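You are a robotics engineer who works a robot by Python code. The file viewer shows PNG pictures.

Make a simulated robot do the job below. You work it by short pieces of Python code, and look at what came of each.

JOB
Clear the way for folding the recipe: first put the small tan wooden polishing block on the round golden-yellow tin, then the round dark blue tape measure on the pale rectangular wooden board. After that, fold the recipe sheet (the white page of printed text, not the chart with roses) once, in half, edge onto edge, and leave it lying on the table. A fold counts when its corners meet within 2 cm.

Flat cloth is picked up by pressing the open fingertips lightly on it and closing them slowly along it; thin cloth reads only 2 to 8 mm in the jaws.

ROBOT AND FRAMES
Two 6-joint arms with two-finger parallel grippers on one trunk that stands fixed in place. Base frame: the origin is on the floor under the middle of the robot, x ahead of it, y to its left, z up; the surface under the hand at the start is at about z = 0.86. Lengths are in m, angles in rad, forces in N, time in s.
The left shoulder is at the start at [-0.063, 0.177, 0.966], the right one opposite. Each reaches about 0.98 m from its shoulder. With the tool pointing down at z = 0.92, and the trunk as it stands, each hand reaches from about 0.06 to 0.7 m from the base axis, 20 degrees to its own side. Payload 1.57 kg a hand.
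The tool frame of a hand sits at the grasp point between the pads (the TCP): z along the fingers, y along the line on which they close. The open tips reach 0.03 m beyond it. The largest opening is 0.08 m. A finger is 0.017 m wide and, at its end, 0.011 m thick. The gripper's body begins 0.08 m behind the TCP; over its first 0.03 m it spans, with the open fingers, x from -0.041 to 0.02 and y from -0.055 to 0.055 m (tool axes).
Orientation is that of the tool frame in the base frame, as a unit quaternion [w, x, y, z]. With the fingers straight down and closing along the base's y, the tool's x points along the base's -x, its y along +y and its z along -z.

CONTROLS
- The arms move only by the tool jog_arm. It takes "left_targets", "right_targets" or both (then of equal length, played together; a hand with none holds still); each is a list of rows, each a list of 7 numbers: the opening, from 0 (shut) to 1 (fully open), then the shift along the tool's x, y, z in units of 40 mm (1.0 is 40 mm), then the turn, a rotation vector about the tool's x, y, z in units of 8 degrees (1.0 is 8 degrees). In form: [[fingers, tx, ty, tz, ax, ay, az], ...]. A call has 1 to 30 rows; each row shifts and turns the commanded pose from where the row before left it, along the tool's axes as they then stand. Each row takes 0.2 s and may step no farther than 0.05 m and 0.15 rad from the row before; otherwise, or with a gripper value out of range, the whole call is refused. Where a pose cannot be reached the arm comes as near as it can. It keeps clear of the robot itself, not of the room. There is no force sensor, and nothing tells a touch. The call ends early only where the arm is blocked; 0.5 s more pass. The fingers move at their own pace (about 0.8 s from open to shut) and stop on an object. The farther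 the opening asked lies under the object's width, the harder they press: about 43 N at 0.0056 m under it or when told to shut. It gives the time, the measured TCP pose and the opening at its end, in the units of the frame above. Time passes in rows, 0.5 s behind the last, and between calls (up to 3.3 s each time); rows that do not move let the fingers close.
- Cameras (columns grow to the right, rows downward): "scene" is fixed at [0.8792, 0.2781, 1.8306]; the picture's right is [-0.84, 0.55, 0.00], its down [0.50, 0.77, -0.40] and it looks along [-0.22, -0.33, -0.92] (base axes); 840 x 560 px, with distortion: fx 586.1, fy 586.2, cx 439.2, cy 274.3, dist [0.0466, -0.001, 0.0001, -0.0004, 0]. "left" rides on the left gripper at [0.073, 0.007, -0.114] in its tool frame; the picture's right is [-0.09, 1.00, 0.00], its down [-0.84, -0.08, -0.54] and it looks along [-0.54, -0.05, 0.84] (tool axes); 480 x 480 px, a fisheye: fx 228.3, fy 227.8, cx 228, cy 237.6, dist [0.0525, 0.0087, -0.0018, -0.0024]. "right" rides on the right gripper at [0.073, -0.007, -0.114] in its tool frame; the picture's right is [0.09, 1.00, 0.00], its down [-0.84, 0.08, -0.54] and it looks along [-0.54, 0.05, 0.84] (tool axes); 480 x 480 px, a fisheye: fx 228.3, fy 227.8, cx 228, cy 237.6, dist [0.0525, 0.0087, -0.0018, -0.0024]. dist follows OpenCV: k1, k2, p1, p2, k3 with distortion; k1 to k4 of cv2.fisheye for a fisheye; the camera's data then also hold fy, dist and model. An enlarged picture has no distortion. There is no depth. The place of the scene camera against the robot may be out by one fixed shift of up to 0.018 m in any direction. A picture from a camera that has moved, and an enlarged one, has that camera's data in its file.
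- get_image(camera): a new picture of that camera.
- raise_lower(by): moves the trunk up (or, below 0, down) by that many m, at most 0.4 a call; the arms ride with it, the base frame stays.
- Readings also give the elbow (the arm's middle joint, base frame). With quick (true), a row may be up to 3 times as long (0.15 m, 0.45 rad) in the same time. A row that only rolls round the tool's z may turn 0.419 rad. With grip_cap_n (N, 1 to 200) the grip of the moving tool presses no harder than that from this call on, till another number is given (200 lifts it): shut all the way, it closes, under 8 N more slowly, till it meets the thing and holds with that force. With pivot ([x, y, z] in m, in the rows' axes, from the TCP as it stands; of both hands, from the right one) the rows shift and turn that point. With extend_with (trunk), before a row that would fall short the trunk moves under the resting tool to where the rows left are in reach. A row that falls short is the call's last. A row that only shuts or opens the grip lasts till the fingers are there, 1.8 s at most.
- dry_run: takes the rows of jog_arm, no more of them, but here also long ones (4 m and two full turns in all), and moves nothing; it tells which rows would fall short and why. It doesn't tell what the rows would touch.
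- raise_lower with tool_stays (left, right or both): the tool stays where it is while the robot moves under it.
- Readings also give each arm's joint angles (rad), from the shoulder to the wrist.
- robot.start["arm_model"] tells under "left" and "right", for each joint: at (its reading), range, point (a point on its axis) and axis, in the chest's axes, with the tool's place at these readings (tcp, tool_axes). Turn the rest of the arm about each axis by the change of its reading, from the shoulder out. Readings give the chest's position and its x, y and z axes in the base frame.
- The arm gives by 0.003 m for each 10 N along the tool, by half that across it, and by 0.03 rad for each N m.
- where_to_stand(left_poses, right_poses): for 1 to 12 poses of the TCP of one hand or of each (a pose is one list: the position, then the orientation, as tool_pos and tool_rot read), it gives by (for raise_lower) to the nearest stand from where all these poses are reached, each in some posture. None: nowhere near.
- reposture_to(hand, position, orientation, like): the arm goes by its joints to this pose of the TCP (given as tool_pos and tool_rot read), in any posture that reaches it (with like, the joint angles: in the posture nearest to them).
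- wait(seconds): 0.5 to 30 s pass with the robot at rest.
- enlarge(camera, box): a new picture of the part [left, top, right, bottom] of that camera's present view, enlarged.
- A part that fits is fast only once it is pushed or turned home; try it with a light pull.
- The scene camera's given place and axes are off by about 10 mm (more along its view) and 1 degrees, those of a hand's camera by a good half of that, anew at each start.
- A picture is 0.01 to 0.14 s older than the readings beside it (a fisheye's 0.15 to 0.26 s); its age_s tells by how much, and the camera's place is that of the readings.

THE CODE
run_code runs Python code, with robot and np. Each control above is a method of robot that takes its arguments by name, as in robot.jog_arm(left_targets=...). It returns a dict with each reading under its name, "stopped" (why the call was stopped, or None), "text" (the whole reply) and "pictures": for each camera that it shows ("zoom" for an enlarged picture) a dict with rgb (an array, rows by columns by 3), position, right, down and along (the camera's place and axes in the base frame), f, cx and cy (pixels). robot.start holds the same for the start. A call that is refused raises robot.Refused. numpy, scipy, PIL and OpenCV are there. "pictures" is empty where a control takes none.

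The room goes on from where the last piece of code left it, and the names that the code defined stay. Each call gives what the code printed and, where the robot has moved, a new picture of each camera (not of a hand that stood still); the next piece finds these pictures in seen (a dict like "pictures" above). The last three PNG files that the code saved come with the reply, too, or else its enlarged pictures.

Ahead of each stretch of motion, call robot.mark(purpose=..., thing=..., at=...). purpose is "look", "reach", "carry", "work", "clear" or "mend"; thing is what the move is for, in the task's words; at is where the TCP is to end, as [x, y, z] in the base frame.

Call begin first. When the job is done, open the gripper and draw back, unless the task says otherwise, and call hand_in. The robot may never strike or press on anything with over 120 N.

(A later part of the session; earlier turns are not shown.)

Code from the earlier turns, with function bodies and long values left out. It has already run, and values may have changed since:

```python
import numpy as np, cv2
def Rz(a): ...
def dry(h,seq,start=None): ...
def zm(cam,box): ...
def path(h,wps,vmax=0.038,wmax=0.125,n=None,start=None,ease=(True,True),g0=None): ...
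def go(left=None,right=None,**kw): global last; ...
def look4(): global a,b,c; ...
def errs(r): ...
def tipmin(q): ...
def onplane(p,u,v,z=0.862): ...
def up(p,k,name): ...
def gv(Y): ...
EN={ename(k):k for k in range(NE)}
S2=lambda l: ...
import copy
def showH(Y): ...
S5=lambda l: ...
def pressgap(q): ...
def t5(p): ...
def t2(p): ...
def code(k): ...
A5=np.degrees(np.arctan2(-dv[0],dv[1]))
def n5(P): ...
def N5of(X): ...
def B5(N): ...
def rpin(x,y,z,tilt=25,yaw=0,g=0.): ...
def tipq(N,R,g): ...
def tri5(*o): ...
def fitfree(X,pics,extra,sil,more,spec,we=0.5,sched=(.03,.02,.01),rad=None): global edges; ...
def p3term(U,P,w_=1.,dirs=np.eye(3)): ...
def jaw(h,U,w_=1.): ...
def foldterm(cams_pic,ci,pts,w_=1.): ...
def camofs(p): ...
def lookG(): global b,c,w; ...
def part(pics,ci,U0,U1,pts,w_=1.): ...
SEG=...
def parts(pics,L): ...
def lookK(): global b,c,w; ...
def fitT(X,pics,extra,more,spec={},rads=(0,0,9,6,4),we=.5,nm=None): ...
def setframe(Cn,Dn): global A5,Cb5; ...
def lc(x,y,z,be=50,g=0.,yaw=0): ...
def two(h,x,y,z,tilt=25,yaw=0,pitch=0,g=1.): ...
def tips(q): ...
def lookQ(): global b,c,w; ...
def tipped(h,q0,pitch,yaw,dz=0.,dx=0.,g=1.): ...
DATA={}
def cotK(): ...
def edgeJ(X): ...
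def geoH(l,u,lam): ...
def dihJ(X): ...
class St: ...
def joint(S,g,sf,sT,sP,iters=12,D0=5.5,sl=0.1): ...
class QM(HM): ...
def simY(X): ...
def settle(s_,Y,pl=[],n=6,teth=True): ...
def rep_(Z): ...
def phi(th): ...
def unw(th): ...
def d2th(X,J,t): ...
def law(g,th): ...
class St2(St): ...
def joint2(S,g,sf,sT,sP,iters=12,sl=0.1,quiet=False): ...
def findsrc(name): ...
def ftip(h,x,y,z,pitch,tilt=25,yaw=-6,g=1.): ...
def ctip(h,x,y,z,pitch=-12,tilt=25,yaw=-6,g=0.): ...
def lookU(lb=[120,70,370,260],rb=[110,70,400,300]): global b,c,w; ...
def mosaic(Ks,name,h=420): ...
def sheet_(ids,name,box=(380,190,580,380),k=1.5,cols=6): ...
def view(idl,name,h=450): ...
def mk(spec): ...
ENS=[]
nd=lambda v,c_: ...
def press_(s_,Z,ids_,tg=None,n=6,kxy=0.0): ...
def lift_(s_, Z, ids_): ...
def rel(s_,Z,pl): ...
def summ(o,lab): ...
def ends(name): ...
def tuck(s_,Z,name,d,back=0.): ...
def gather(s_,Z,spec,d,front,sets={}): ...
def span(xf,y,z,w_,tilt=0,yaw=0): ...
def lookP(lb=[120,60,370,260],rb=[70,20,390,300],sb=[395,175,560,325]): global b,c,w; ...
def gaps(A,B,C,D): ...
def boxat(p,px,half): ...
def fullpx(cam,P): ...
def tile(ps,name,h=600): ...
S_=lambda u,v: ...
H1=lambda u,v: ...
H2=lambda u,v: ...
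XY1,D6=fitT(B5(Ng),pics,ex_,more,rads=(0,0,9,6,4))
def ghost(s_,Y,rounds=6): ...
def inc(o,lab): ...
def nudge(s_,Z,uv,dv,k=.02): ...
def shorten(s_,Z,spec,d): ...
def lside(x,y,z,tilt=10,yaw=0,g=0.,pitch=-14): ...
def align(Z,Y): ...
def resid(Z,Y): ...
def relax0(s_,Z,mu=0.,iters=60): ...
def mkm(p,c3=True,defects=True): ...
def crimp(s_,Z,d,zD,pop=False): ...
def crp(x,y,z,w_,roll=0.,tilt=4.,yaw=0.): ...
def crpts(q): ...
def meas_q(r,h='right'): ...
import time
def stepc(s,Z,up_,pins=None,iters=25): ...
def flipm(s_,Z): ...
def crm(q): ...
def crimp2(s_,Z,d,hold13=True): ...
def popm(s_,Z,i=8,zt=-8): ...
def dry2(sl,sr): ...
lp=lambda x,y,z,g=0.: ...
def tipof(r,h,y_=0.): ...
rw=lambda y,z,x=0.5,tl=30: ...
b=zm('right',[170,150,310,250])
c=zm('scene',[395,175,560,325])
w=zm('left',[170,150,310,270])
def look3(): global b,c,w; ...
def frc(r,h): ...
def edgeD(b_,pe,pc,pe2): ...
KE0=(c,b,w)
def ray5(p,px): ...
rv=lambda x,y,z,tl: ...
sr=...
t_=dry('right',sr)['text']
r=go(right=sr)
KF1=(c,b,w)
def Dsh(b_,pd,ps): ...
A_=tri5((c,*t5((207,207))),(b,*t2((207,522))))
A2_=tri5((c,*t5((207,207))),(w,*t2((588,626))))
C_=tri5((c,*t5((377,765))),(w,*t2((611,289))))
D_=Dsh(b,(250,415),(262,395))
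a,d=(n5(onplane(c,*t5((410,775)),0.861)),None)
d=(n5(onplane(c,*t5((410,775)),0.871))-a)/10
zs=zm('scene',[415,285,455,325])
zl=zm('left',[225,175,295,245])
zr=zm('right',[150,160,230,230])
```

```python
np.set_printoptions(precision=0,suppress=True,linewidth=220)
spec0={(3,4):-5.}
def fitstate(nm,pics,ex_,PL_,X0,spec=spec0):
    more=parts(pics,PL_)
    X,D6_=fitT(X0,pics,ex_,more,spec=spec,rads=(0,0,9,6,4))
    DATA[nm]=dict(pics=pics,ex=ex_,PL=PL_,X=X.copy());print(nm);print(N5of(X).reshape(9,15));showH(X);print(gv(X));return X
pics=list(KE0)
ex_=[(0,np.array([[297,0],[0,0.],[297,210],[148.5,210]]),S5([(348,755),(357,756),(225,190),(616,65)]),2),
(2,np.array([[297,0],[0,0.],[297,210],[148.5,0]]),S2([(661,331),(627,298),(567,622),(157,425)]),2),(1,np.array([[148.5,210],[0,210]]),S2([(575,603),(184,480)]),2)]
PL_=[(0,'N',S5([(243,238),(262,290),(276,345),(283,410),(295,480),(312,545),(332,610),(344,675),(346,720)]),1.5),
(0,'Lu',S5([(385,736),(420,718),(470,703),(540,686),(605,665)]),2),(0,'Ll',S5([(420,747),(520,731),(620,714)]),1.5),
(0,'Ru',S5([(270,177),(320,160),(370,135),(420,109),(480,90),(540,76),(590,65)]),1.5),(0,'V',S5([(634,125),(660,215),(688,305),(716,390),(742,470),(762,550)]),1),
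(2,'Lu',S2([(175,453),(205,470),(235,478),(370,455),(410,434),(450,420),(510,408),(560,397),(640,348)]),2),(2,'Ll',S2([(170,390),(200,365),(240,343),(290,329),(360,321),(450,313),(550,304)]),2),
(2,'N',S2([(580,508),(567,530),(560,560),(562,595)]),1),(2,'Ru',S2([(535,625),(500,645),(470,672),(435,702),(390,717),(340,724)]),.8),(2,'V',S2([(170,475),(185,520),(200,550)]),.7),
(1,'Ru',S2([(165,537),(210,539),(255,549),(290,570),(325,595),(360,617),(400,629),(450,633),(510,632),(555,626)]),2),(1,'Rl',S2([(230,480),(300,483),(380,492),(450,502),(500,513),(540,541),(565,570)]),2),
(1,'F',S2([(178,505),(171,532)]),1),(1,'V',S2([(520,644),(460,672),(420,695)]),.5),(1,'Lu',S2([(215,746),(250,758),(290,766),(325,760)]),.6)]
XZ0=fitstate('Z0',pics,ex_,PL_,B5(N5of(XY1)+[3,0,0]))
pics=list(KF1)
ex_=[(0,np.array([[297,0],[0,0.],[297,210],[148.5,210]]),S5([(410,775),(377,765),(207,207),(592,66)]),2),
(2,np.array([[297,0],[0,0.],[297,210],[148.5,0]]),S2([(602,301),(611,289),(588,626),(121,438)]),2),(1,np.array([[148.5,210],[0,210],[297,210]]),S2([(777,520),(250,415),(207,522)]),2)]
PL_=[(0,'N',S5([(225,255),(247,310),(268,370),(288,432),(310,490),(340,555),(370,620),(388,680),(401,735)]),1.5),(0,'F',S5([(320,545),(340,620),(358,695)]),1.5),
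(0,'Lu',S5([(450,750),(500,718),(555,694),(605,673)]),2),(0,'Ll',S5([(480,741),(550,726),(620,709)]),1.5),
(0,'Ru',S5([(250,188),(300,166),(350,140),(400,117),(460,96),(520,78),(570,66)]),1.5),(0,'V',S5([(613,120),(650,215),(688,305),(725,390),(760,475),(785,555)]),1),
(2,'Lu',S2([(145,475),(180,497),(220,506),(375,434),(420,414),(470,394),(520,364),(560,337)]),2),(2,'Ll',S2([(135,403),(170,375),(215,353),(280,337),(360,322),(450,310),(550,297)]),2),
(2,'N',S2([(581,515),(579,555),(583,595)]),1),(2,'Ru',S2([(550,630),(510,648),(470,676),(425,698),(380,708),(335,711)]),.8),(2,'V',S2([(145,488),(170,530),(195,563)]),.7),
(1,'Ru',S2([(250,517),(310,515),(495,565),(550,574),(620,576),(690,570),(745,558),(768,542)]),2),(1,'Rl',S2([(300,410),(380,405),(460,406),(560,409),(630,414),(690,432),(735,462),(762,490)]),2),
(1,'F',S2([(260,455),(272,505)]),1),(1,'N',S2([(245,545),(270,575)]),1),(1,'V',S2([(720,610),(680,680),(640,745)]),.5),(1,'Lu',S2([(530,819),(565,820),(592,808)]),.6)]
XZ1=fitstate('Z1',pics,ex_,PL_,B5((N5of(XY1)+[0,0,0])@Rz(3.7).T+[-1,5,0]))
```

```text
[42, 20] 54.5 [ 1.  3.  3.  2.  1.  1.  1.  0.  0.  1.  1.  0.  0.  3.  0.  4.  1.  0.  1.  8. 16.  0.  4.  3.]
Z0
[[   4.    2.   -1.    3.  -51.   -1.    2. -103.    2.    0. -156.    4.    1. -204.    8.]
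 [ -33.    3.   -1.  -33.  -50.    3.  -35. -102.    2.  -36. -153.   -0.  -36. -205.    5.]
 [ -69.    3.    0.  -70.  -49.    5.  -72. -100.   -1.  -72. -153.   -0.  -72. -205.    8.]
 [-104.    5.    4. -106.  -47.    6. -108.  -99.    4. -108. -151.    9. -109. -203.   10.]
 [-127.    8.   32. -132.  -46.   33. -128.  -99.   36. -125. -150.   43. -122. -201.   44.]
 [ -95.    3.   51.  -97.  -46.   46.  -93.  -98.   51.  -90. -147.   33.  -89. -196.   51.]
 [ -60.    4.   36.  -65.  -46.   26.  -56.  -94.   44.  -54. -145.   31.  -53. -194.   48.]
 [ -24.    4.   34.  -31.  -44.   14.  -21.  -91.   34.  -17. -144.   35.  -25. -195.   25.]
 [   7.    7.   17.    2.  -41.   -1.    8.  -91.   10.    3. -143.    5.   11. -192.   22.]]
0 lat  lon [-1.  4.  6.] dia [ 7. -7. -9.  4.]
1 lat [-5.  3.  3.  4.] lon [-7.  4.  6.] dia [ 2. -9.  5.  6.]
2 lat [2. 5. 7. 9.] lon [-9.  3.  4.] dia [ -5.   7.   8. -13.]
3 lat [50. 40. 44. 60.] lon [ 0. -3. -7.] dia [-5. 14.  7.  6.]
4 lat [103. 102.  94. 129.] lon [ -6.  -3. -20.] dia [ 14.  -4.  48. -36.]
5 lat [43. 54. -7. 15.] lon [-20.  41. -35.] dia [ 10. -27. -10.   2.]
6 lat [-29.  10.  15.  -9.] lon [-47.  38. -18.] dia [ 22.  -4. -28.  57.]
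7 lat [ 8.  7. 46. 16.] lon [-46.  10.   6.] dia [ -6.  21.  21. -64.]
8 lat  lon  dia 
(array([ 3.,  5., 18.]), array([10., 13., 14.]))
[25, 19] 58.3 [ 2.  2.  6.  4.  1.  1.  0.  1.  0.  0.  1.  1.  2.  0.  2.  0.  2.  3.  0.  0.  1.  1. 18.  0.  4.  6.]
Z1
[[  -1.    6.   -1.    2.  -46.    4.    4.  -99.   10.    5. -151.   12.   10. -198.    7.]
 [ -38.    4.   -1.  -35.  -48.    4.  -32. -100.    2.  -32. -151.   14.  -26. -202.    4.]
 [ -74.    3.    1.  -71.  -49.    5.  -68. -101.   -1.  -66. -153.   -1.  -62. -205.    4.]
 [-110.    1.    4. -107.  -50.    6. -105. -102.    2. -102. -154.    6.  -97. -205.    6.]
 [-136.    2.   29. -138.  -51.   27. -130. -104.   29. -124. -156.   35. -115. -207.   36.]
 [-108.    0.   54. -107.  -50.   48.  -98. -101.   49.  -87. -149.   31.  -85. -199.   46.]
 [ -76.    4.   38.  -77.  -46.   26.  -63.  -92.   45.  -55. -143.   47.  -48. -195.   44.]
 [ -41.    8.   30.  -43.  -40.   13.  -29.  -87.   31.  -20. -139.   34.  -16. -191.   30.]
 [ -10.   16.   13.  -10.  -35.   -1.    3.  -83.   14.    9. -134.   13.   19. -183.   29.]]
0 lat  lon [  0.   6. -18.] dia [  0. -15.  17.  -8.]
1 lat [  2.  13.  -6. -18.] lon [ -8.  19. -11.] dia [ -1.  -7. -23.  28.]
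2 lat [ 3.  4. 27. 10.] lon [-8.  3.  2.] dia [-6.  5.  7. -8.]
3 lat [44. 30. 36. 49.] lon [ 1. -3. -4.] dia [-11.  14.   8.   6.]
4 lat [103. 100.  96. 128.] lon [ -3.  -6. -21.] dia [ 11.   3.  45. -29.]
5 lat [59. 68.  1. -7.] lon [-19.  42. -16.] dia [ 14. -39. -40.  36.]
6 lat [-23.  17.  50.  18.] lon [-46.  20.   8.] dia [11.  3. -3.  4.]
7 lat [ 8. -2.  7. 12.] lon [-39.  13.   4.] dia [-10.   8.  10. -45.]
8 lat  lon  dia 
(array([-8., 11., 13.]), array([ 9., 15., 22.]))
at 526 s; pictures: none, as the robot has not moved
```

```python
t0=time.time();tZ=np.array([4,6.2,17.8,10.4,11.5,13.3]);YZ0=simY(XZ0);YZ0[:,2]=np.maximum(YZ0[:,2],1)
E3=[]
for s_,Z in ENS:
    for d,d2,dc in ((3,0,2),(5,2,3),(7,3,4.5)):
        s2=copy.copy(s_);s2.L=s2.L.copy()
        for k in ('lon(4,3)','lon(5,3)'): s2.L[EN[k]]-=d/2
        for k in ('lon(2,3)','lon(3,3)'): s2.L[EN[k]]-=d2/2
        s2.L[EN['lat(0,3)']]-=dc
        s3,Z3=ghost(s2,YZ0,8);e=np.abs(np.r_[gv(Z3)]-tZ).max();print(d,np.r_[gv(Z3)],round(e),np.degrees(np.abs(s3.th0-s_.th0).max()).round(),Z3[30:45,2])
        if e<8: E3.append((s3,Z3))
print(len(E3),time.time()-t0)
```

```text
3 [10. 11.  5. 22. 15. -9.] 23 44.0 [11. 16. 26. 27. 13. 17. 12. 31. 21.  2. 17.  3. 23. 10.  4.]
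5 [-3.  8.  4. 10. 14. 23.] 13 23.0 [38. 31. 39. 51. 57. 32. 18. 40. 44. 42. 21.  2. 27. 28. 39.]
7 [  0.   2. -15.  -5.   3.   2.] 33 56.0 [ 2.  5. 13. 21.  7. 10.  5. 28. 26.  7. 15.  3. 29. 28. 21.]
3 [ 1.  0. 25.  7. 13. 10.] 7 39.0 [31. 26. 30. 22. 37. 34. 15. 30. 10. 18. 26.  2. 21.  3. 19.]
5 [-10.   2.  -4.  -2.  12.  53.] 40 33.0 [33. 29. 35. 38. 53. 26. 14. 37. 34. 51.  3.  2. 29. 42. 65.]
7 [-3. -1.  7. -5. 13. 60.] 46 25.0 [27. 26. 37. 47. 65. 26. 15. 38. 41. 62. 14.  2. 28. 46. 73.]
3 [-4.  7.  4. 11. 16. 23.] 14 37.0 [32. 36. 37. 41. 40. 27. 18. 40. 38. 31. 18.  2. 28. 25. 36.]
5 [-13.  13.   9.   7.  19.  23.] 17 18.0 [37. 42. 42. 48. 53. 32. 22. 40. 42. 39. 18.  3. 22. 22. 37.]
7 [ -2.  -3.  17. -11.  -3.  -2.] 21 55.0 [ 2.  7. 13. 13.  4. 14.  5. 22. 15.  3. 21.  3. 16.  8. 14.]
3 [-2.  7. -0. 11. 15. 29.] 18 47.0 [31. 37. 37. 44. 48. 26. 17. 39. 41. 38. 17.  2. 27. 26. 42.]
5 [-5. 11. -2. 10. 18. 36.] 22 25.0 [27. 35. 39. 48. 56. 22. 17. 40. 46. 47. 13.  3. 27. 31. 50.]
7 [  1.   1. -11. -10.   1.   5.] 29 115.0 [ 2.  6. 13. 15.  7. 14.  5. 24. 19. 10. 18.  3. 20. 14. 23.]
3 [-3. 14. -4. 12. 18.  7.] 22 80.0 [ 3. 13. 18. 12. 14.  3.  5. 20.  3.  3. 17.  3. 10.  2. 19.]
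5 [-5. 12.  6.  8. 17. -5.] 18 44.0 [21. 23. 26. 18.  8. 23. 12. 27. 17.  3. 26.  2. 16.  6.  9.]
7 [-22.  21.  -5.   6.  26.  28.] 26 42.0 [36. 33. 42. 50. 60. 31. 19. 40. 46. 48. 18.  3. 21. 27. 44.]
3 [-12.   6.   8.  -5.  11.   7.] 16 67.0 [44. 30. 34. 43. 53. 38. 17. 36. 39. 35. 25.  2. 15. 14. 20.]
5 [-10.   7.   6.  -1.  11.  13.] 14 44.0 [41. 29. 36. 44. 53. 35. 17. 37. 41. 38. 22.  2. 19. 19. 27.]
7 [-14.  13.   8.   3.  17.  23.] 18 25.0 [35. 28. 38. 48. 58. 30. 17. 40. 46. 46. 19.  3. 23. 27. 39.]
3 [-7. 14.  3. 13. 17. -1.] 15 57.0 [ 3. 13. 21. 19. 10.  3.  5. 24. 16.  3. 17.  2. 16.  4. 11.]
5 [-5.  7.  4.  4. 13. 24.] 13 37.0 [35. 29. 37. 47. 56. 33. 16. 37. 42. 42. 22.  2. 21. 22. 38.]
7 [-4.  6. -1. -4. 11. 15.] 18 116.0 [ 4.  3.  7.  4. 30. 20.  4. 15.  3. 28. 13.  2.  9.  3. 33.]
3 [ 2. 10. 16. 14. 16. -6.] 19 30.0 [30. 22. 26. 18. 11. 31. 12. 27. 18.  3. 20.  3. 19.  6.  5.]
5 [-0.  8. 12. 12. 14.  6.] 8 33.0 [32. 25. 31. 30. 26. 31. 13. 32. 28. 16. 18.  3. 24. 16. 19.]
7 [-292.   -8.  -23. -277.  -11.  -40.] 296 78.0 [18. 18. 12. 12. 23.  6. 16.  2.  6. 18.  3. 14.  5.  7.  3.]
3 [-7.  4. 17.  1. 12.  1.] 12 90.0 [50. 32. 31. 33. 38. 43. 17. 30. 30. 21. 29.  2. 13.  7. 11.]
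5 [ 0.  8.  5. 10. 12.  2.] 13 57.0 [32. 24. 28. 26. 27. 33. 14. 29. 27. 18. 25.  2. 17. 12. 17.]
7 [-7. 11.  8.  7. 14. 29.] 15 21.0 [33. 28. 39. 46. 56. 30. 16. 38. 44. 46. 18.  3. 22. 28. 43.]
3 [-4.  8. -7. 12. 17. 24.] 24 26.0 [29. 30. 32. 36. 36. 23. 15. 37. 38. 29. 18.  2. 30. 27. 37.]
5 [-4.  8. -7.  6. 21. 46.] 33 37.0 [17. 23. 33. 45. 55. 15. 12. 40. 50. 53. 13.  2. 34. 42. 61.]
7 [  3.   4. -15.  -9.  -3.  -6.] 32 169.0 [17.  9.  9.  9. 10. 31.  6. 18. 17.  9. 31.  2. 10.  3. 11.]
3 [-1. 15. -6. 20. 18. -1.] 24 52.0 [ 3. 13. 22. 19.  9.  3.  5. 25. 17.  3. 17.  2. 18.  7. 11.]
5 [-3. 10. -4. 14. 20. 36.] 22 20.0 [ 9. 19. 33. 40. 43. 11. 10. 38. 41. 39. 16.  2. 32. 33. 49.]
7 [-2. 43.  2. 59. 67. 69.] 56 42.0 [ 3. 23. 48. 64. 79.  5. 14. 47. 62. 72.  3.  3. 34. 48. 76.]
3 [1. 2. 9. 3. 7. 8.] 9 36.0 [34. 24. 28. 27. 38. 32. 12. 32. 35. 31. 25.  2. 17. 12. 22.]
5 [-21.   9.   4.  -7.  15.  29.] 25 17.0 [34. 26. 38. 45. 66. 29. 14. 39. 51. 55. 20.  3. 21. 25. 44.]
7 [-2.  1. 16. -3.  4. 17.] 13 74.0 [27. 13. 26. 29. 31. 32.  8. 30. 32. 28. 23.  2. 18. 14. 28.]
3 [  2.  14. -16.  19.  15.   1.] 34 70.0 [ 7. 21. 21. 16.  6.  2.  7. 26. 18.  3. 10.  2. 19.  9. 13.]
5 [ -1.   9. -10.  12.  15.  30.] 28 22.0 [30. 37. 37. 43. 47. 25. 18. 40. 43. 39. 16.  2. 27. 29. 44.]
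7 [-7. 12.  4. 11. 19. 35.] 22 27.0 [30. 29. 39. 50. 57. 29. 16. 41. 48. 49. 17.  2. 27. 32. 49.]
2 9.659369230270386
at 526 s; pictures: none, as the robot has not moved
```

```python
np.set_printoptions(precision=1,suppress=True,linewidth=220)
rp2=lambda z,x=-26.6,y=-38.5,g=27/80:two('right',x,y,z,26,8,0,g)
lb_=lambda y,z,x=-5.,pt=-17,tl=7:lside(x,y,z,tl,6,0.,pt)
sr=path('right',[two('right',-28,-190,62,27,2,0,0.1),two('right',-28,-90,64,26,6,0,0.3),rp2(38,-27,-43),rp2(16),rp2(1.5)],vmax=0.017)
sl=path('left',[lside(-30,40,42,16,7,0.2,-13),lb_(36,18,-8),lb_(33,7)],n=len(sr))
print(len(sr),dry2(sl,sr),[round((tipmin(q)-0.861)*1000) for q in sr],[round((tipmin(q)-0.861)*1000) for q in sl])
print(dry2(sl+[lb_(20,6),lb_(5,4),lb_(0,3)],sr+[rp2(-6),rp2(-14),rp2(-14)]))
```

```text
17 every row is in reach [52, 55, 60, 62, 63, 63, 63, 64, 64, 64, 61, 54, 43, 27, 14, 6, 2] [44, 43, 42, 40, 38, 36, 34, 32, 29, 27, 24, 21, 17, 13, 7, 4, 2]
every row is in reach
at 526 s; pictures: scene
```

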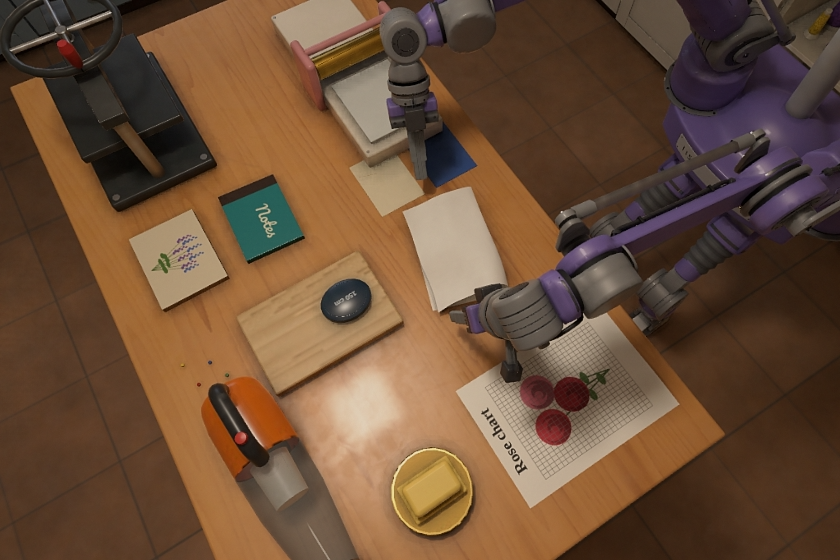

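```python
robot.mark(purpose='mend',thing='recipe sheet',at=[float(v) for v in sr[-1][0]])
r=go(left=sl,right=sr);errs(r)
lookP(lb=[110,110,350,330],rb=[110,110,350,330])
```

```text
left [0.7 0.  0.9] err mm [ 1.4 -1.5 -0.8] rot deg [-0.   0.4 -0.6] w 0.0
right [ 0.7 -0.1  0.9] err mm [1.8 0.3 1.6] rot deg [ 0.   0.2 -0.2] w 0.0275
stopped: None clock 529.4 chest [-0.0925, -0.0013, 0.971]
left [ 1.4 -1.5 -0.8] [-0.5  7.4 -9.6] 0.0
right [1.8 0.3 1.6] [ 0.7  4.  -3.7] 0.0275
at 530 s; pictures: scene, right, left, c.png, l.png, r.png
```

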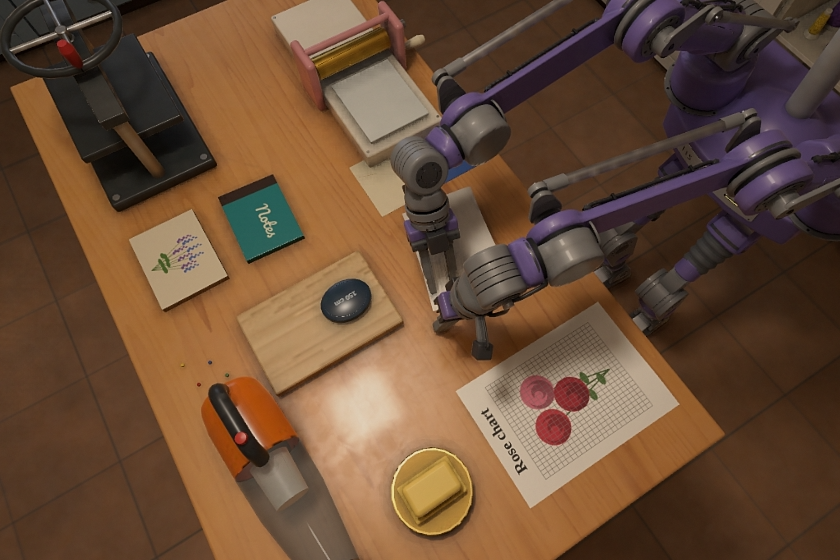

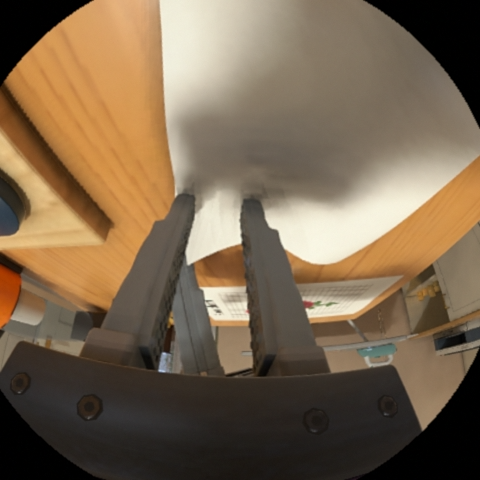

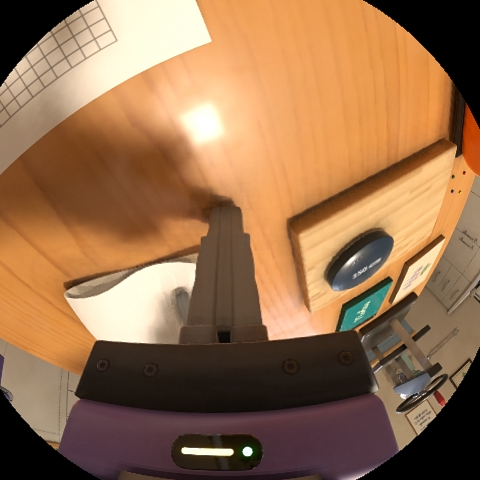

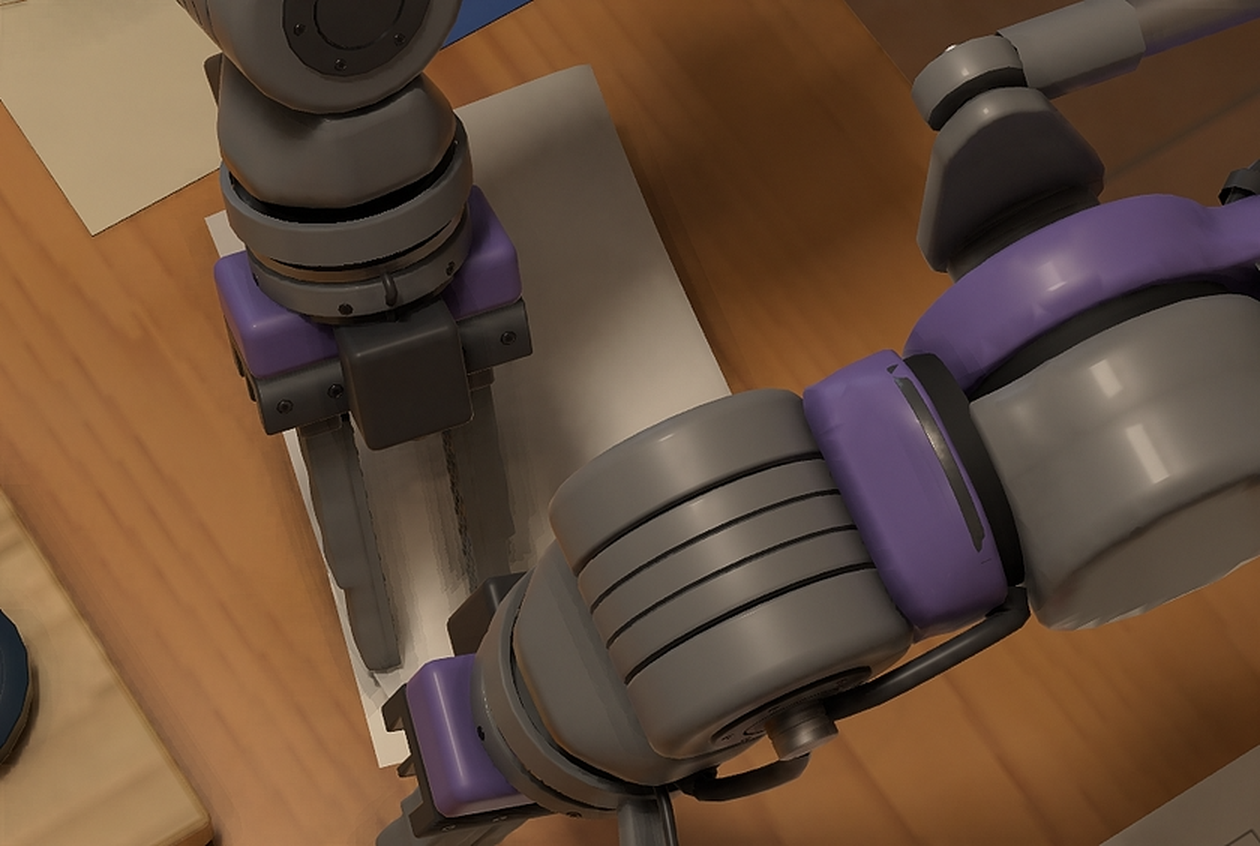

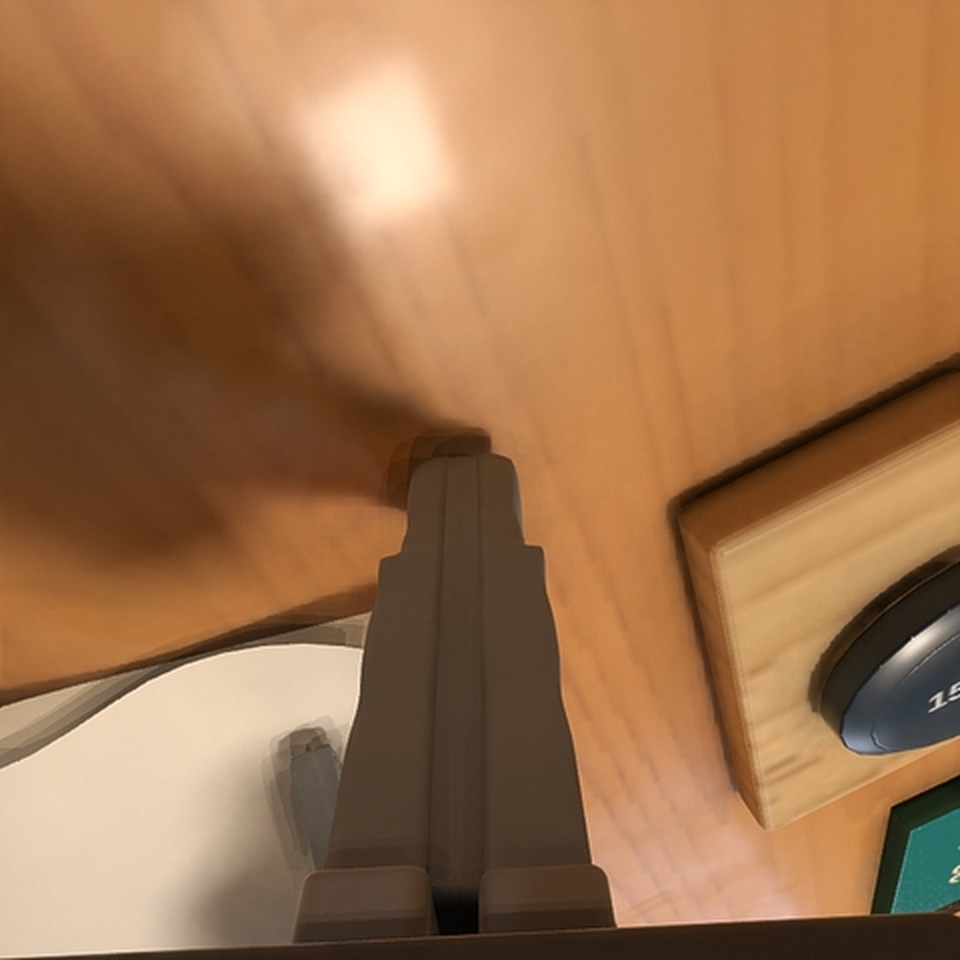

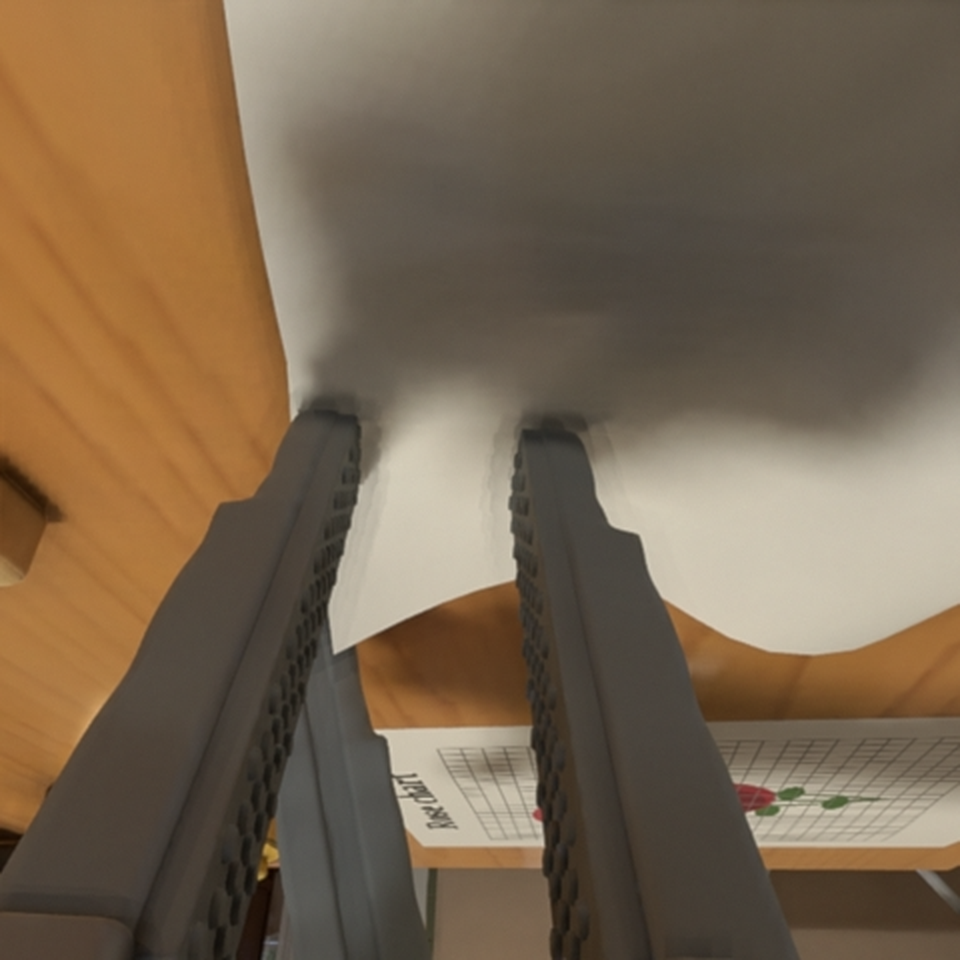

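```python
KG0=(c,b,w)
a,d=ray5(b,(333,654))
for z_ in (10,14,18,22,26,30): P=a+d*z_;print(P,np.linalg.norm(P-[-7,-35,1]).round(1))
for px in ((440,604),(510,581),(690,614),(740,642),(810,654)): a,d=ray5(b,px);print('R',px,a,d)
for px in ((360,648),(300,644),(240,650),(160,673)): a,d=ray5(w,px);print('L',px,a,d)
print('C',n5(onplane(c,*t5((379,767)),0.860)),'edge',n5(onplane(b,*t2((291,410)),0.862)))
P,R,g=meas_q(r,'right');print([n5(P+R@[0.0085,s*(g*.04+.003),0.03]) for s in (1,-1)])
P,R,g=meas_q(r,'left');print([n5(P+R@[-0.0085,0,z_]) for z_ in (.03,.02,.01,0)])
```

```text
[-12.7  54.4  10. ] 90.1
[-12.6  45.5  14. ] 81.7
[-12.5  36.6  18. ] 73.8
[-12.4  27.7  22. ] 66.3
[-12.3  18.7  26. ] 59.5
[-12.1   9.8  30. ] 53.6
R (440, 604) [-38.   37.8   0. ] [ 0.3 -1.8  1. ]
R (510, 581) [-52.5  21.6   0. ] [ 0.4 -1.6  1. ]
R (690, 614) [-102.2   25.8    0. ] [ 1.  -1.7  1. ]
R (740, 642) [-123.    37.3    0. ] [ 1.2 -1.8  1. ]
R (810, 654) [-145.8   39.     0. ] [ 1.4 -1.8  1. ]
L (360, 648) [-30.8  -4.8   0. ] [-0.1  1.   1. ]
L (300, 644) [-44.7   0.7   0. ] [-0.  1.  1.]
L (240, 650) [-58.2   2.7   0. ] [0.1 0.9 1. ]
L (160, 673) [-76.2   0.6   0. ] [0.2 1.  1. ]
C [-2.2  6.  -1. ] edge [  1.4 -28.    1. ]
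[array([-41.7, -39.9,   3.2]), array([ -8.5, -35.4,   3. ])]
[array([-3.4, 31.9,  6.2]), array([-6.4, 32.9, 15.7]), array([-9.3, 33.9, 25.2]), array([-12.2,  34.8,  34.7])]
at 530 s; pictures: none, as the robot has not moved
```

```python
def le(P5,tl=40,pt=-17,yaw=6):
    R=lside(0,0,0,tl,yaw,0.,pt)[1];return (B5(np.array(P5,float))/1000-0.03*R[:,2],R,0.)
uB=np.array([-0.09,0.85,0.52]);B0=np.array([-12,11,29.5])
sl=path('left',[le((-9,39,26),22),le((-14,32,41),36),le(B0+13*uB)],n=10)
sr=path('right',[rp2(-14)],n=6)
t_=dry2(sl+[le(B0-12*uB)],sr);print(t_)
assert t_.startswith('every')
robot.mark(purpose='mend',thing='recipe sheet',at=[float(v) for v in sl[-1][0]])
r=go(left=sl,right=sr);errs(r);print('F',frc(r,'left'),frc(r,'right'))
def endf(r,h='left'): P,R,g=meas_q(r,h);return n5(P+0.03*R[:,2])
print(endf(r))
def look4():
    global b,c,w
    b=zm('right',[150,180,290,320]);up(b,2,'r.png');c=zm('scene',[405,265,485,335]);up(c,1.5,'c.png');w=zm('left',[110,150,290,310]);up(w,2,'l.png')
look4()
```

```text
left hand would fall short: row 7 (row 7: the arm is stretched; short by 0.004 m and 0.07 rad; another posture of the arm reaches the last pose; with extend_with the robot looks for a place from which the rows are in reach)
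Traceback (most recent call last):
  File "code733", line 7, in <module>
    assert t_.startswith('every')
           ~~~~~~~~~~~~~^^^^^^^^^
AssertionError
at 530 s; pictures: scene
```

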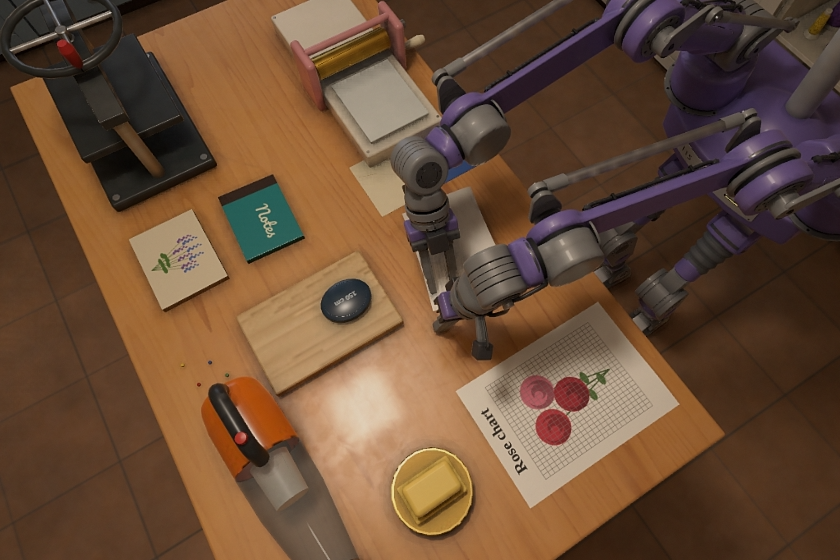

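```python
for pt in (-20,-24,-28):
    for tl in (40,36):
        sl=path('left',[le((-9,39,26),22,pt=-19),le((-14,32,41),tl-4,pt),le(B0+13*uB,tl,pt)],n=10)
        u_=Rz(-A5)@sl[-1][1][:,2]
        print(pt,tl,np.degrees(np.arccos(-u_@uB/np.linalg.norm(uB))).round(),dry2(sl+[le(B0,tl,pt),le(B0-12*uB,tl,pt)],sr)[:140])
```

```text
-20 40 23.0 every row is in reach
-20 36 26.0 every row is in reach
-24 40 24.0 every row is in reach
-24 36 28.0 every row is in reach
-28 40 26.0 every row is in reach
-28 36 29.0 every row is in reach
at 530 s; pictures: scene
```

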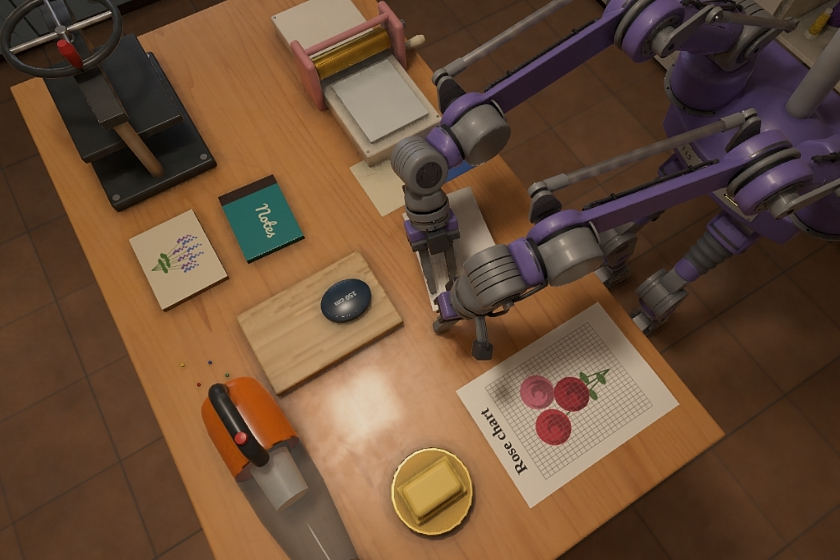

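```python
lq=lambda P:le(P,42,-22)
sl=path('left',[le((-9,39,26),23,pt=-19),le((-14,32,41),37,-22),lq(B0+13*uB)],n=10)
sr=path('right',[rp2(-13)],n=6)
t_=dry2(sl+[lq(B0-12*uB)],sr);print(t_)
assert t_.startswith('every')
robot.mark(purpose='mend',thing='recipe sheet',at=[float(v) for v in sl[-1][0]])
r=go(left=sl,right=sr);errs(r);print('F',frc(r,'left'),frc(r,'right'))
def endf(r,h='left'): P,R,g=meas_q(r,h);return n5(P+0.03*R[:,2])
print(endf(r))
def look4():
    global b,c,w
    b=zm('right',[150,180,290,320]);up(b,2,'r.png');c=zm('scene',[405,265,485,335]);up(c,1.5,'c.png');w=zm('left',[110,150,290,310]);up(w,2,'l.png')
look4()
```

```text
every row is in reach
left [0.7 0.  0.9] err mm [-0.3 -0.6 -1.3] rot deg [ 0.1  0.1 -0. ] w 0.0
right [ 0.7 -0.1  0.9] err mm [ 0.5 -0.2 13.1] rot deg [ 0.7  0.  -0.3] w 0.0274
stopped: None clock 532.7 chest [-0.0945, 0.0007, 0.9711]
left [-0.3 -0.6 -1.3] [ 1.9  1.5 -0.7] 0.0
right [ 0.5 -0.2 13.1] [11.7  0.3 -5.5] 0.0274
F [-2.1 -1.9 -5.8] [ 1.1 16.8 51.9]
[-13.3  21.4  34.9]
at 533 s; pictures: scene, right, left, r.png, c.png, l.png
```

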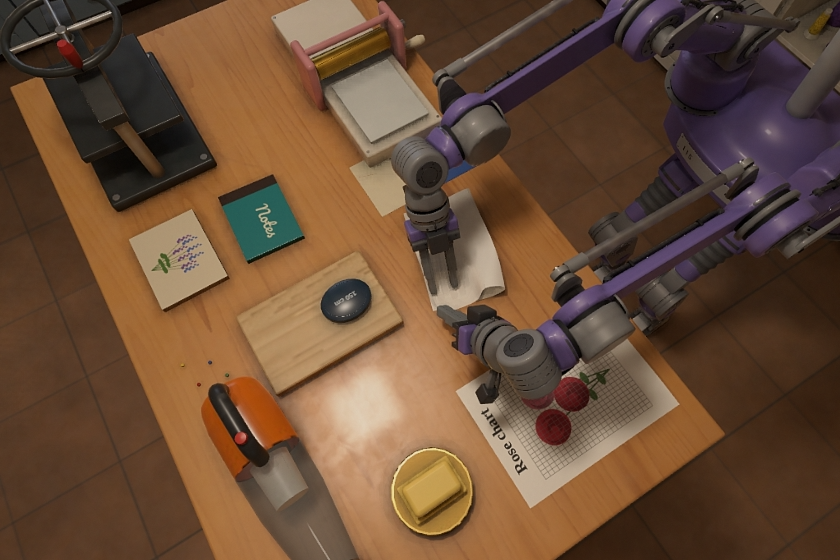

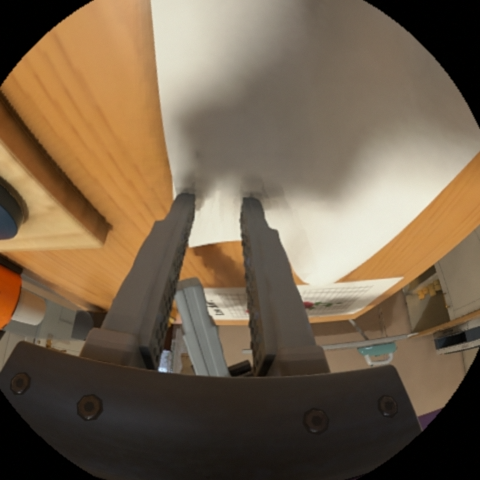

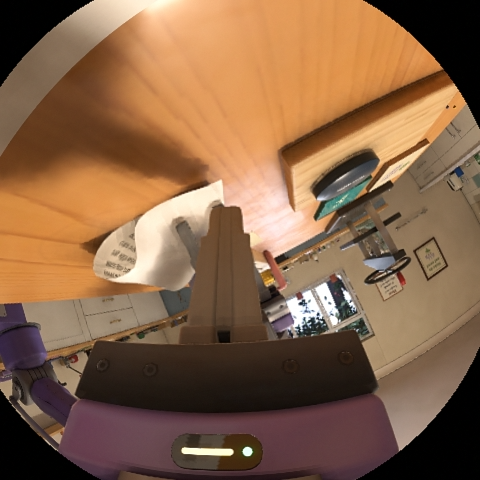

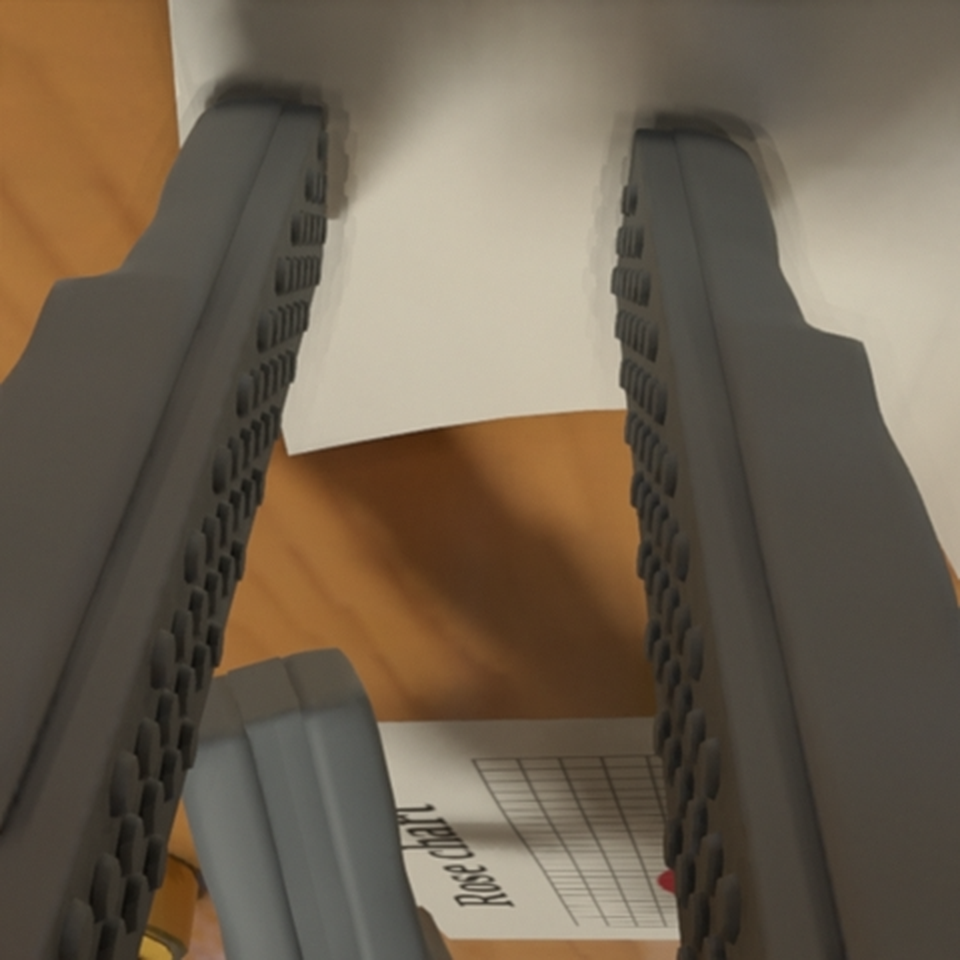

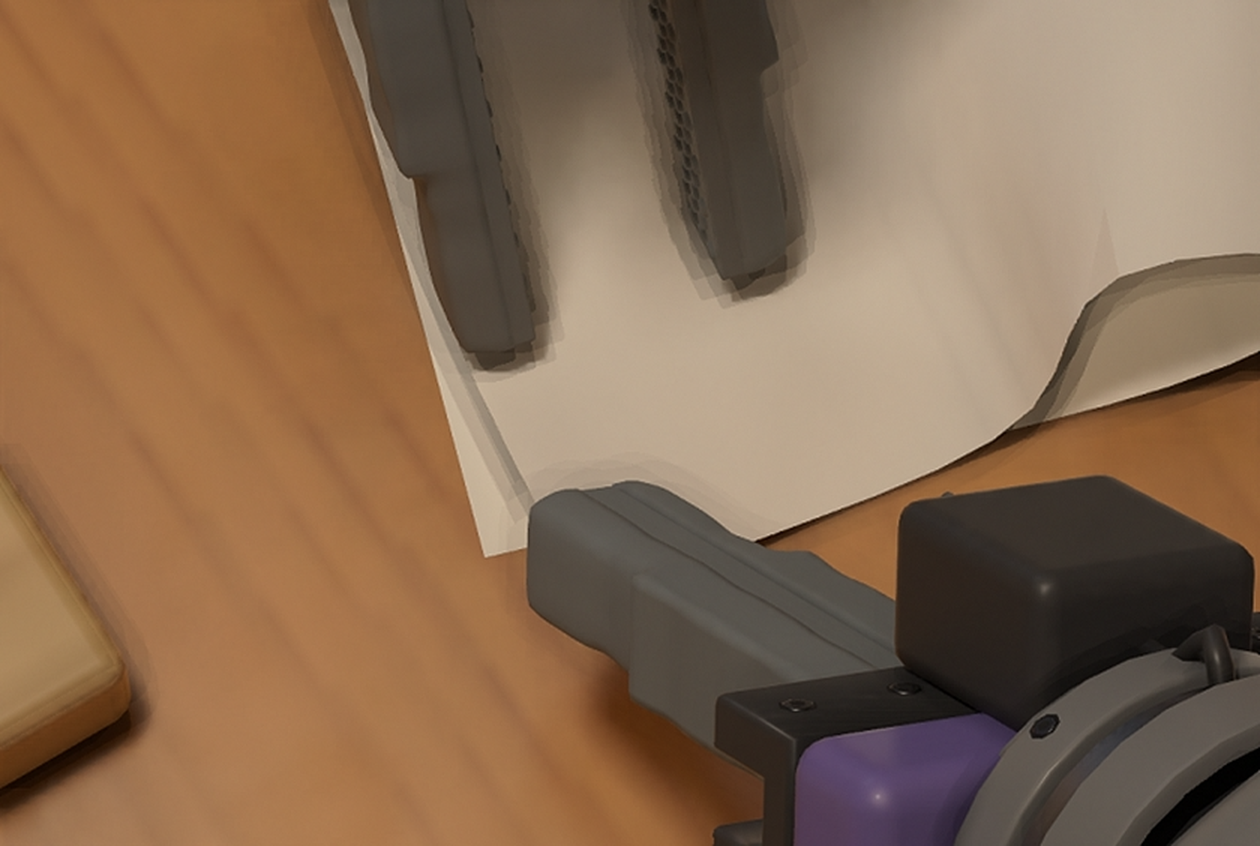

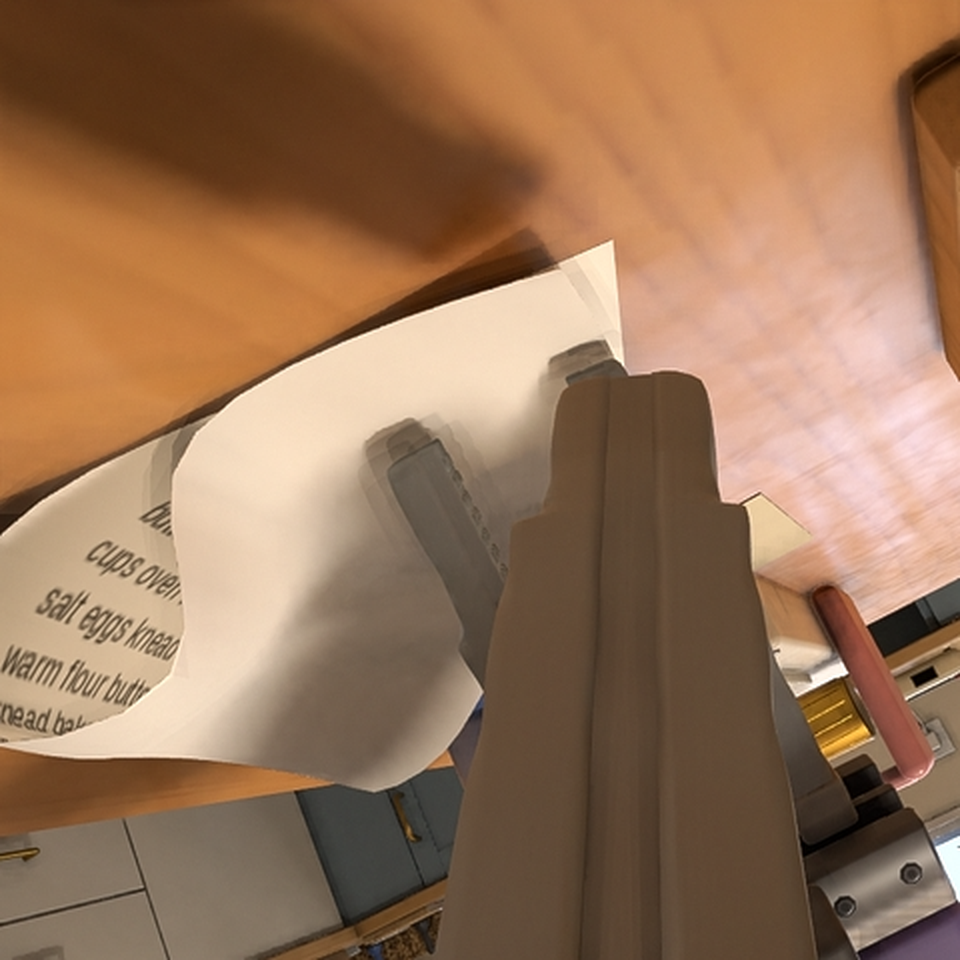

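```python
KG1=(c,b,w)
B_=tri5((b,*t2((289,455))),(w,*t2((560,268))));C_=tri5((c,*t5((485,557))),(w,*t2((612,240))));print(B_,C_)
print('shadow of B',n5(onplane(w,*t2((528,228)),0.8605)))
for px in ((760,541),(860,503),(950,465),(1010,430),(1100,406),(1180,384)): print(px,n5(onplane(c,*t5(px),0.862)))
for px in ((420,305),(470,385),(520,470)): print('front',n5(onplane(c,*t5(px),0.863)))
P,R,g=meas_q(r,'right');print([n5(P+R@[0.0085,s*(g*.04+.003),0.03]) for s in (1,-1)])
```

```text
(array([-13.1,  21.3,   6.7]), array([0., 0.])) (array([-1.1,  6.2, -2.4]), array([1.3, 1.3]))
shadow of B [-15.1  23.2  -0.5]
(760, 541) [-41.5  12.2   1. ]
(860, 503) [-56.9   9.2   1. ]
(950, 465) [-70.9   6.    1. ]
(1010, 430) [-80.6   2.4   1. ]
(1100, 406) [-94.3   1.3   1. ]
(1180, 384) [-106.5    0.2    1. ]
front [ -0.1 -32.9   2. ]
front [ -5.  -19.2   2. ]
front [-9.6 -4.9  2. ]
[array([-42.7, -40.5,   0.2]), array([ -9.6, -36. ,   0.1])]
at 533 s; pictures: none, as the robot has not moved
```

```python
lw0=lambda x,y,z:ctip('left',x,y,z,-22,42,6)
def forq(q,F):
    P,R,g=q;Fb=Rz(A5)@np.array(F,float);return (P-R@((R.T@Fb)*np.array([.15,.15,.3]))/1000,R,g)
def ltip(r):
    P,R,g=meas_q(r,'left');q=lw0(0,0,0);v=q[1].T@(B5(np.zeros(3))/1000-q[0]);return n5(P+R@v)
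print(ltip(r))
sl=path('left',[lw0(-19,30,14),lw0(-17.5,28,1.5)],n=6)
sl+=[forq(lw0(-17.5+.22*(28-y_),y_,-1.0),F) for y_,F in ((27.5,(0,0,4)),(27,(0,3,9)),(26,(-1,9,11)),(24.5,(-3,14,12)),(22.5,(-4,18,12)),(20.5,(-4,20,12)),(19.3,(-4,21,12)),(19,(-4,21,12)))]
t_=dry('left',sl)['text'];print(t_)
assert t_.startswith('every')
robot.mark(purpose='mend',thing='recipe sheet',at=[float(v) for v in sl[-1][0]])
r=go(left=sl);errs(r);print('F',frc(r,'left'),frc(r,'right'),ltip(r))
look4()
```

```text
[-21.1  26.9  25.9]
every row is in reach
left [0.7 0.  0.9] err mm [0.2 7.3 4. ] rot deg [ 0.5 -0.2 -0.1] w 0.0
right [ 0.7 -0.1  0.9] err mm [ 0.4 -0.1 13.1] rot deg [ 0.6  0.1 -0.1] w 0.0274
stopped: None clock 536.0 chest [-0.0951, 0.0007, 0.9705]
left [0.2 7.3 4. ] [ 7.9 -2.8 -0.9] 0.0
right [ 0.4 -0.1 13.1] [10.4  1.2 -2.5] 0.0274
F [-6.7 28.9  8.4] [ 0.3 17.1 52. ] [-16.1  20.8  -1.3]
at 536 s; pictures: scene, left, r.png, c.png, l.png
```

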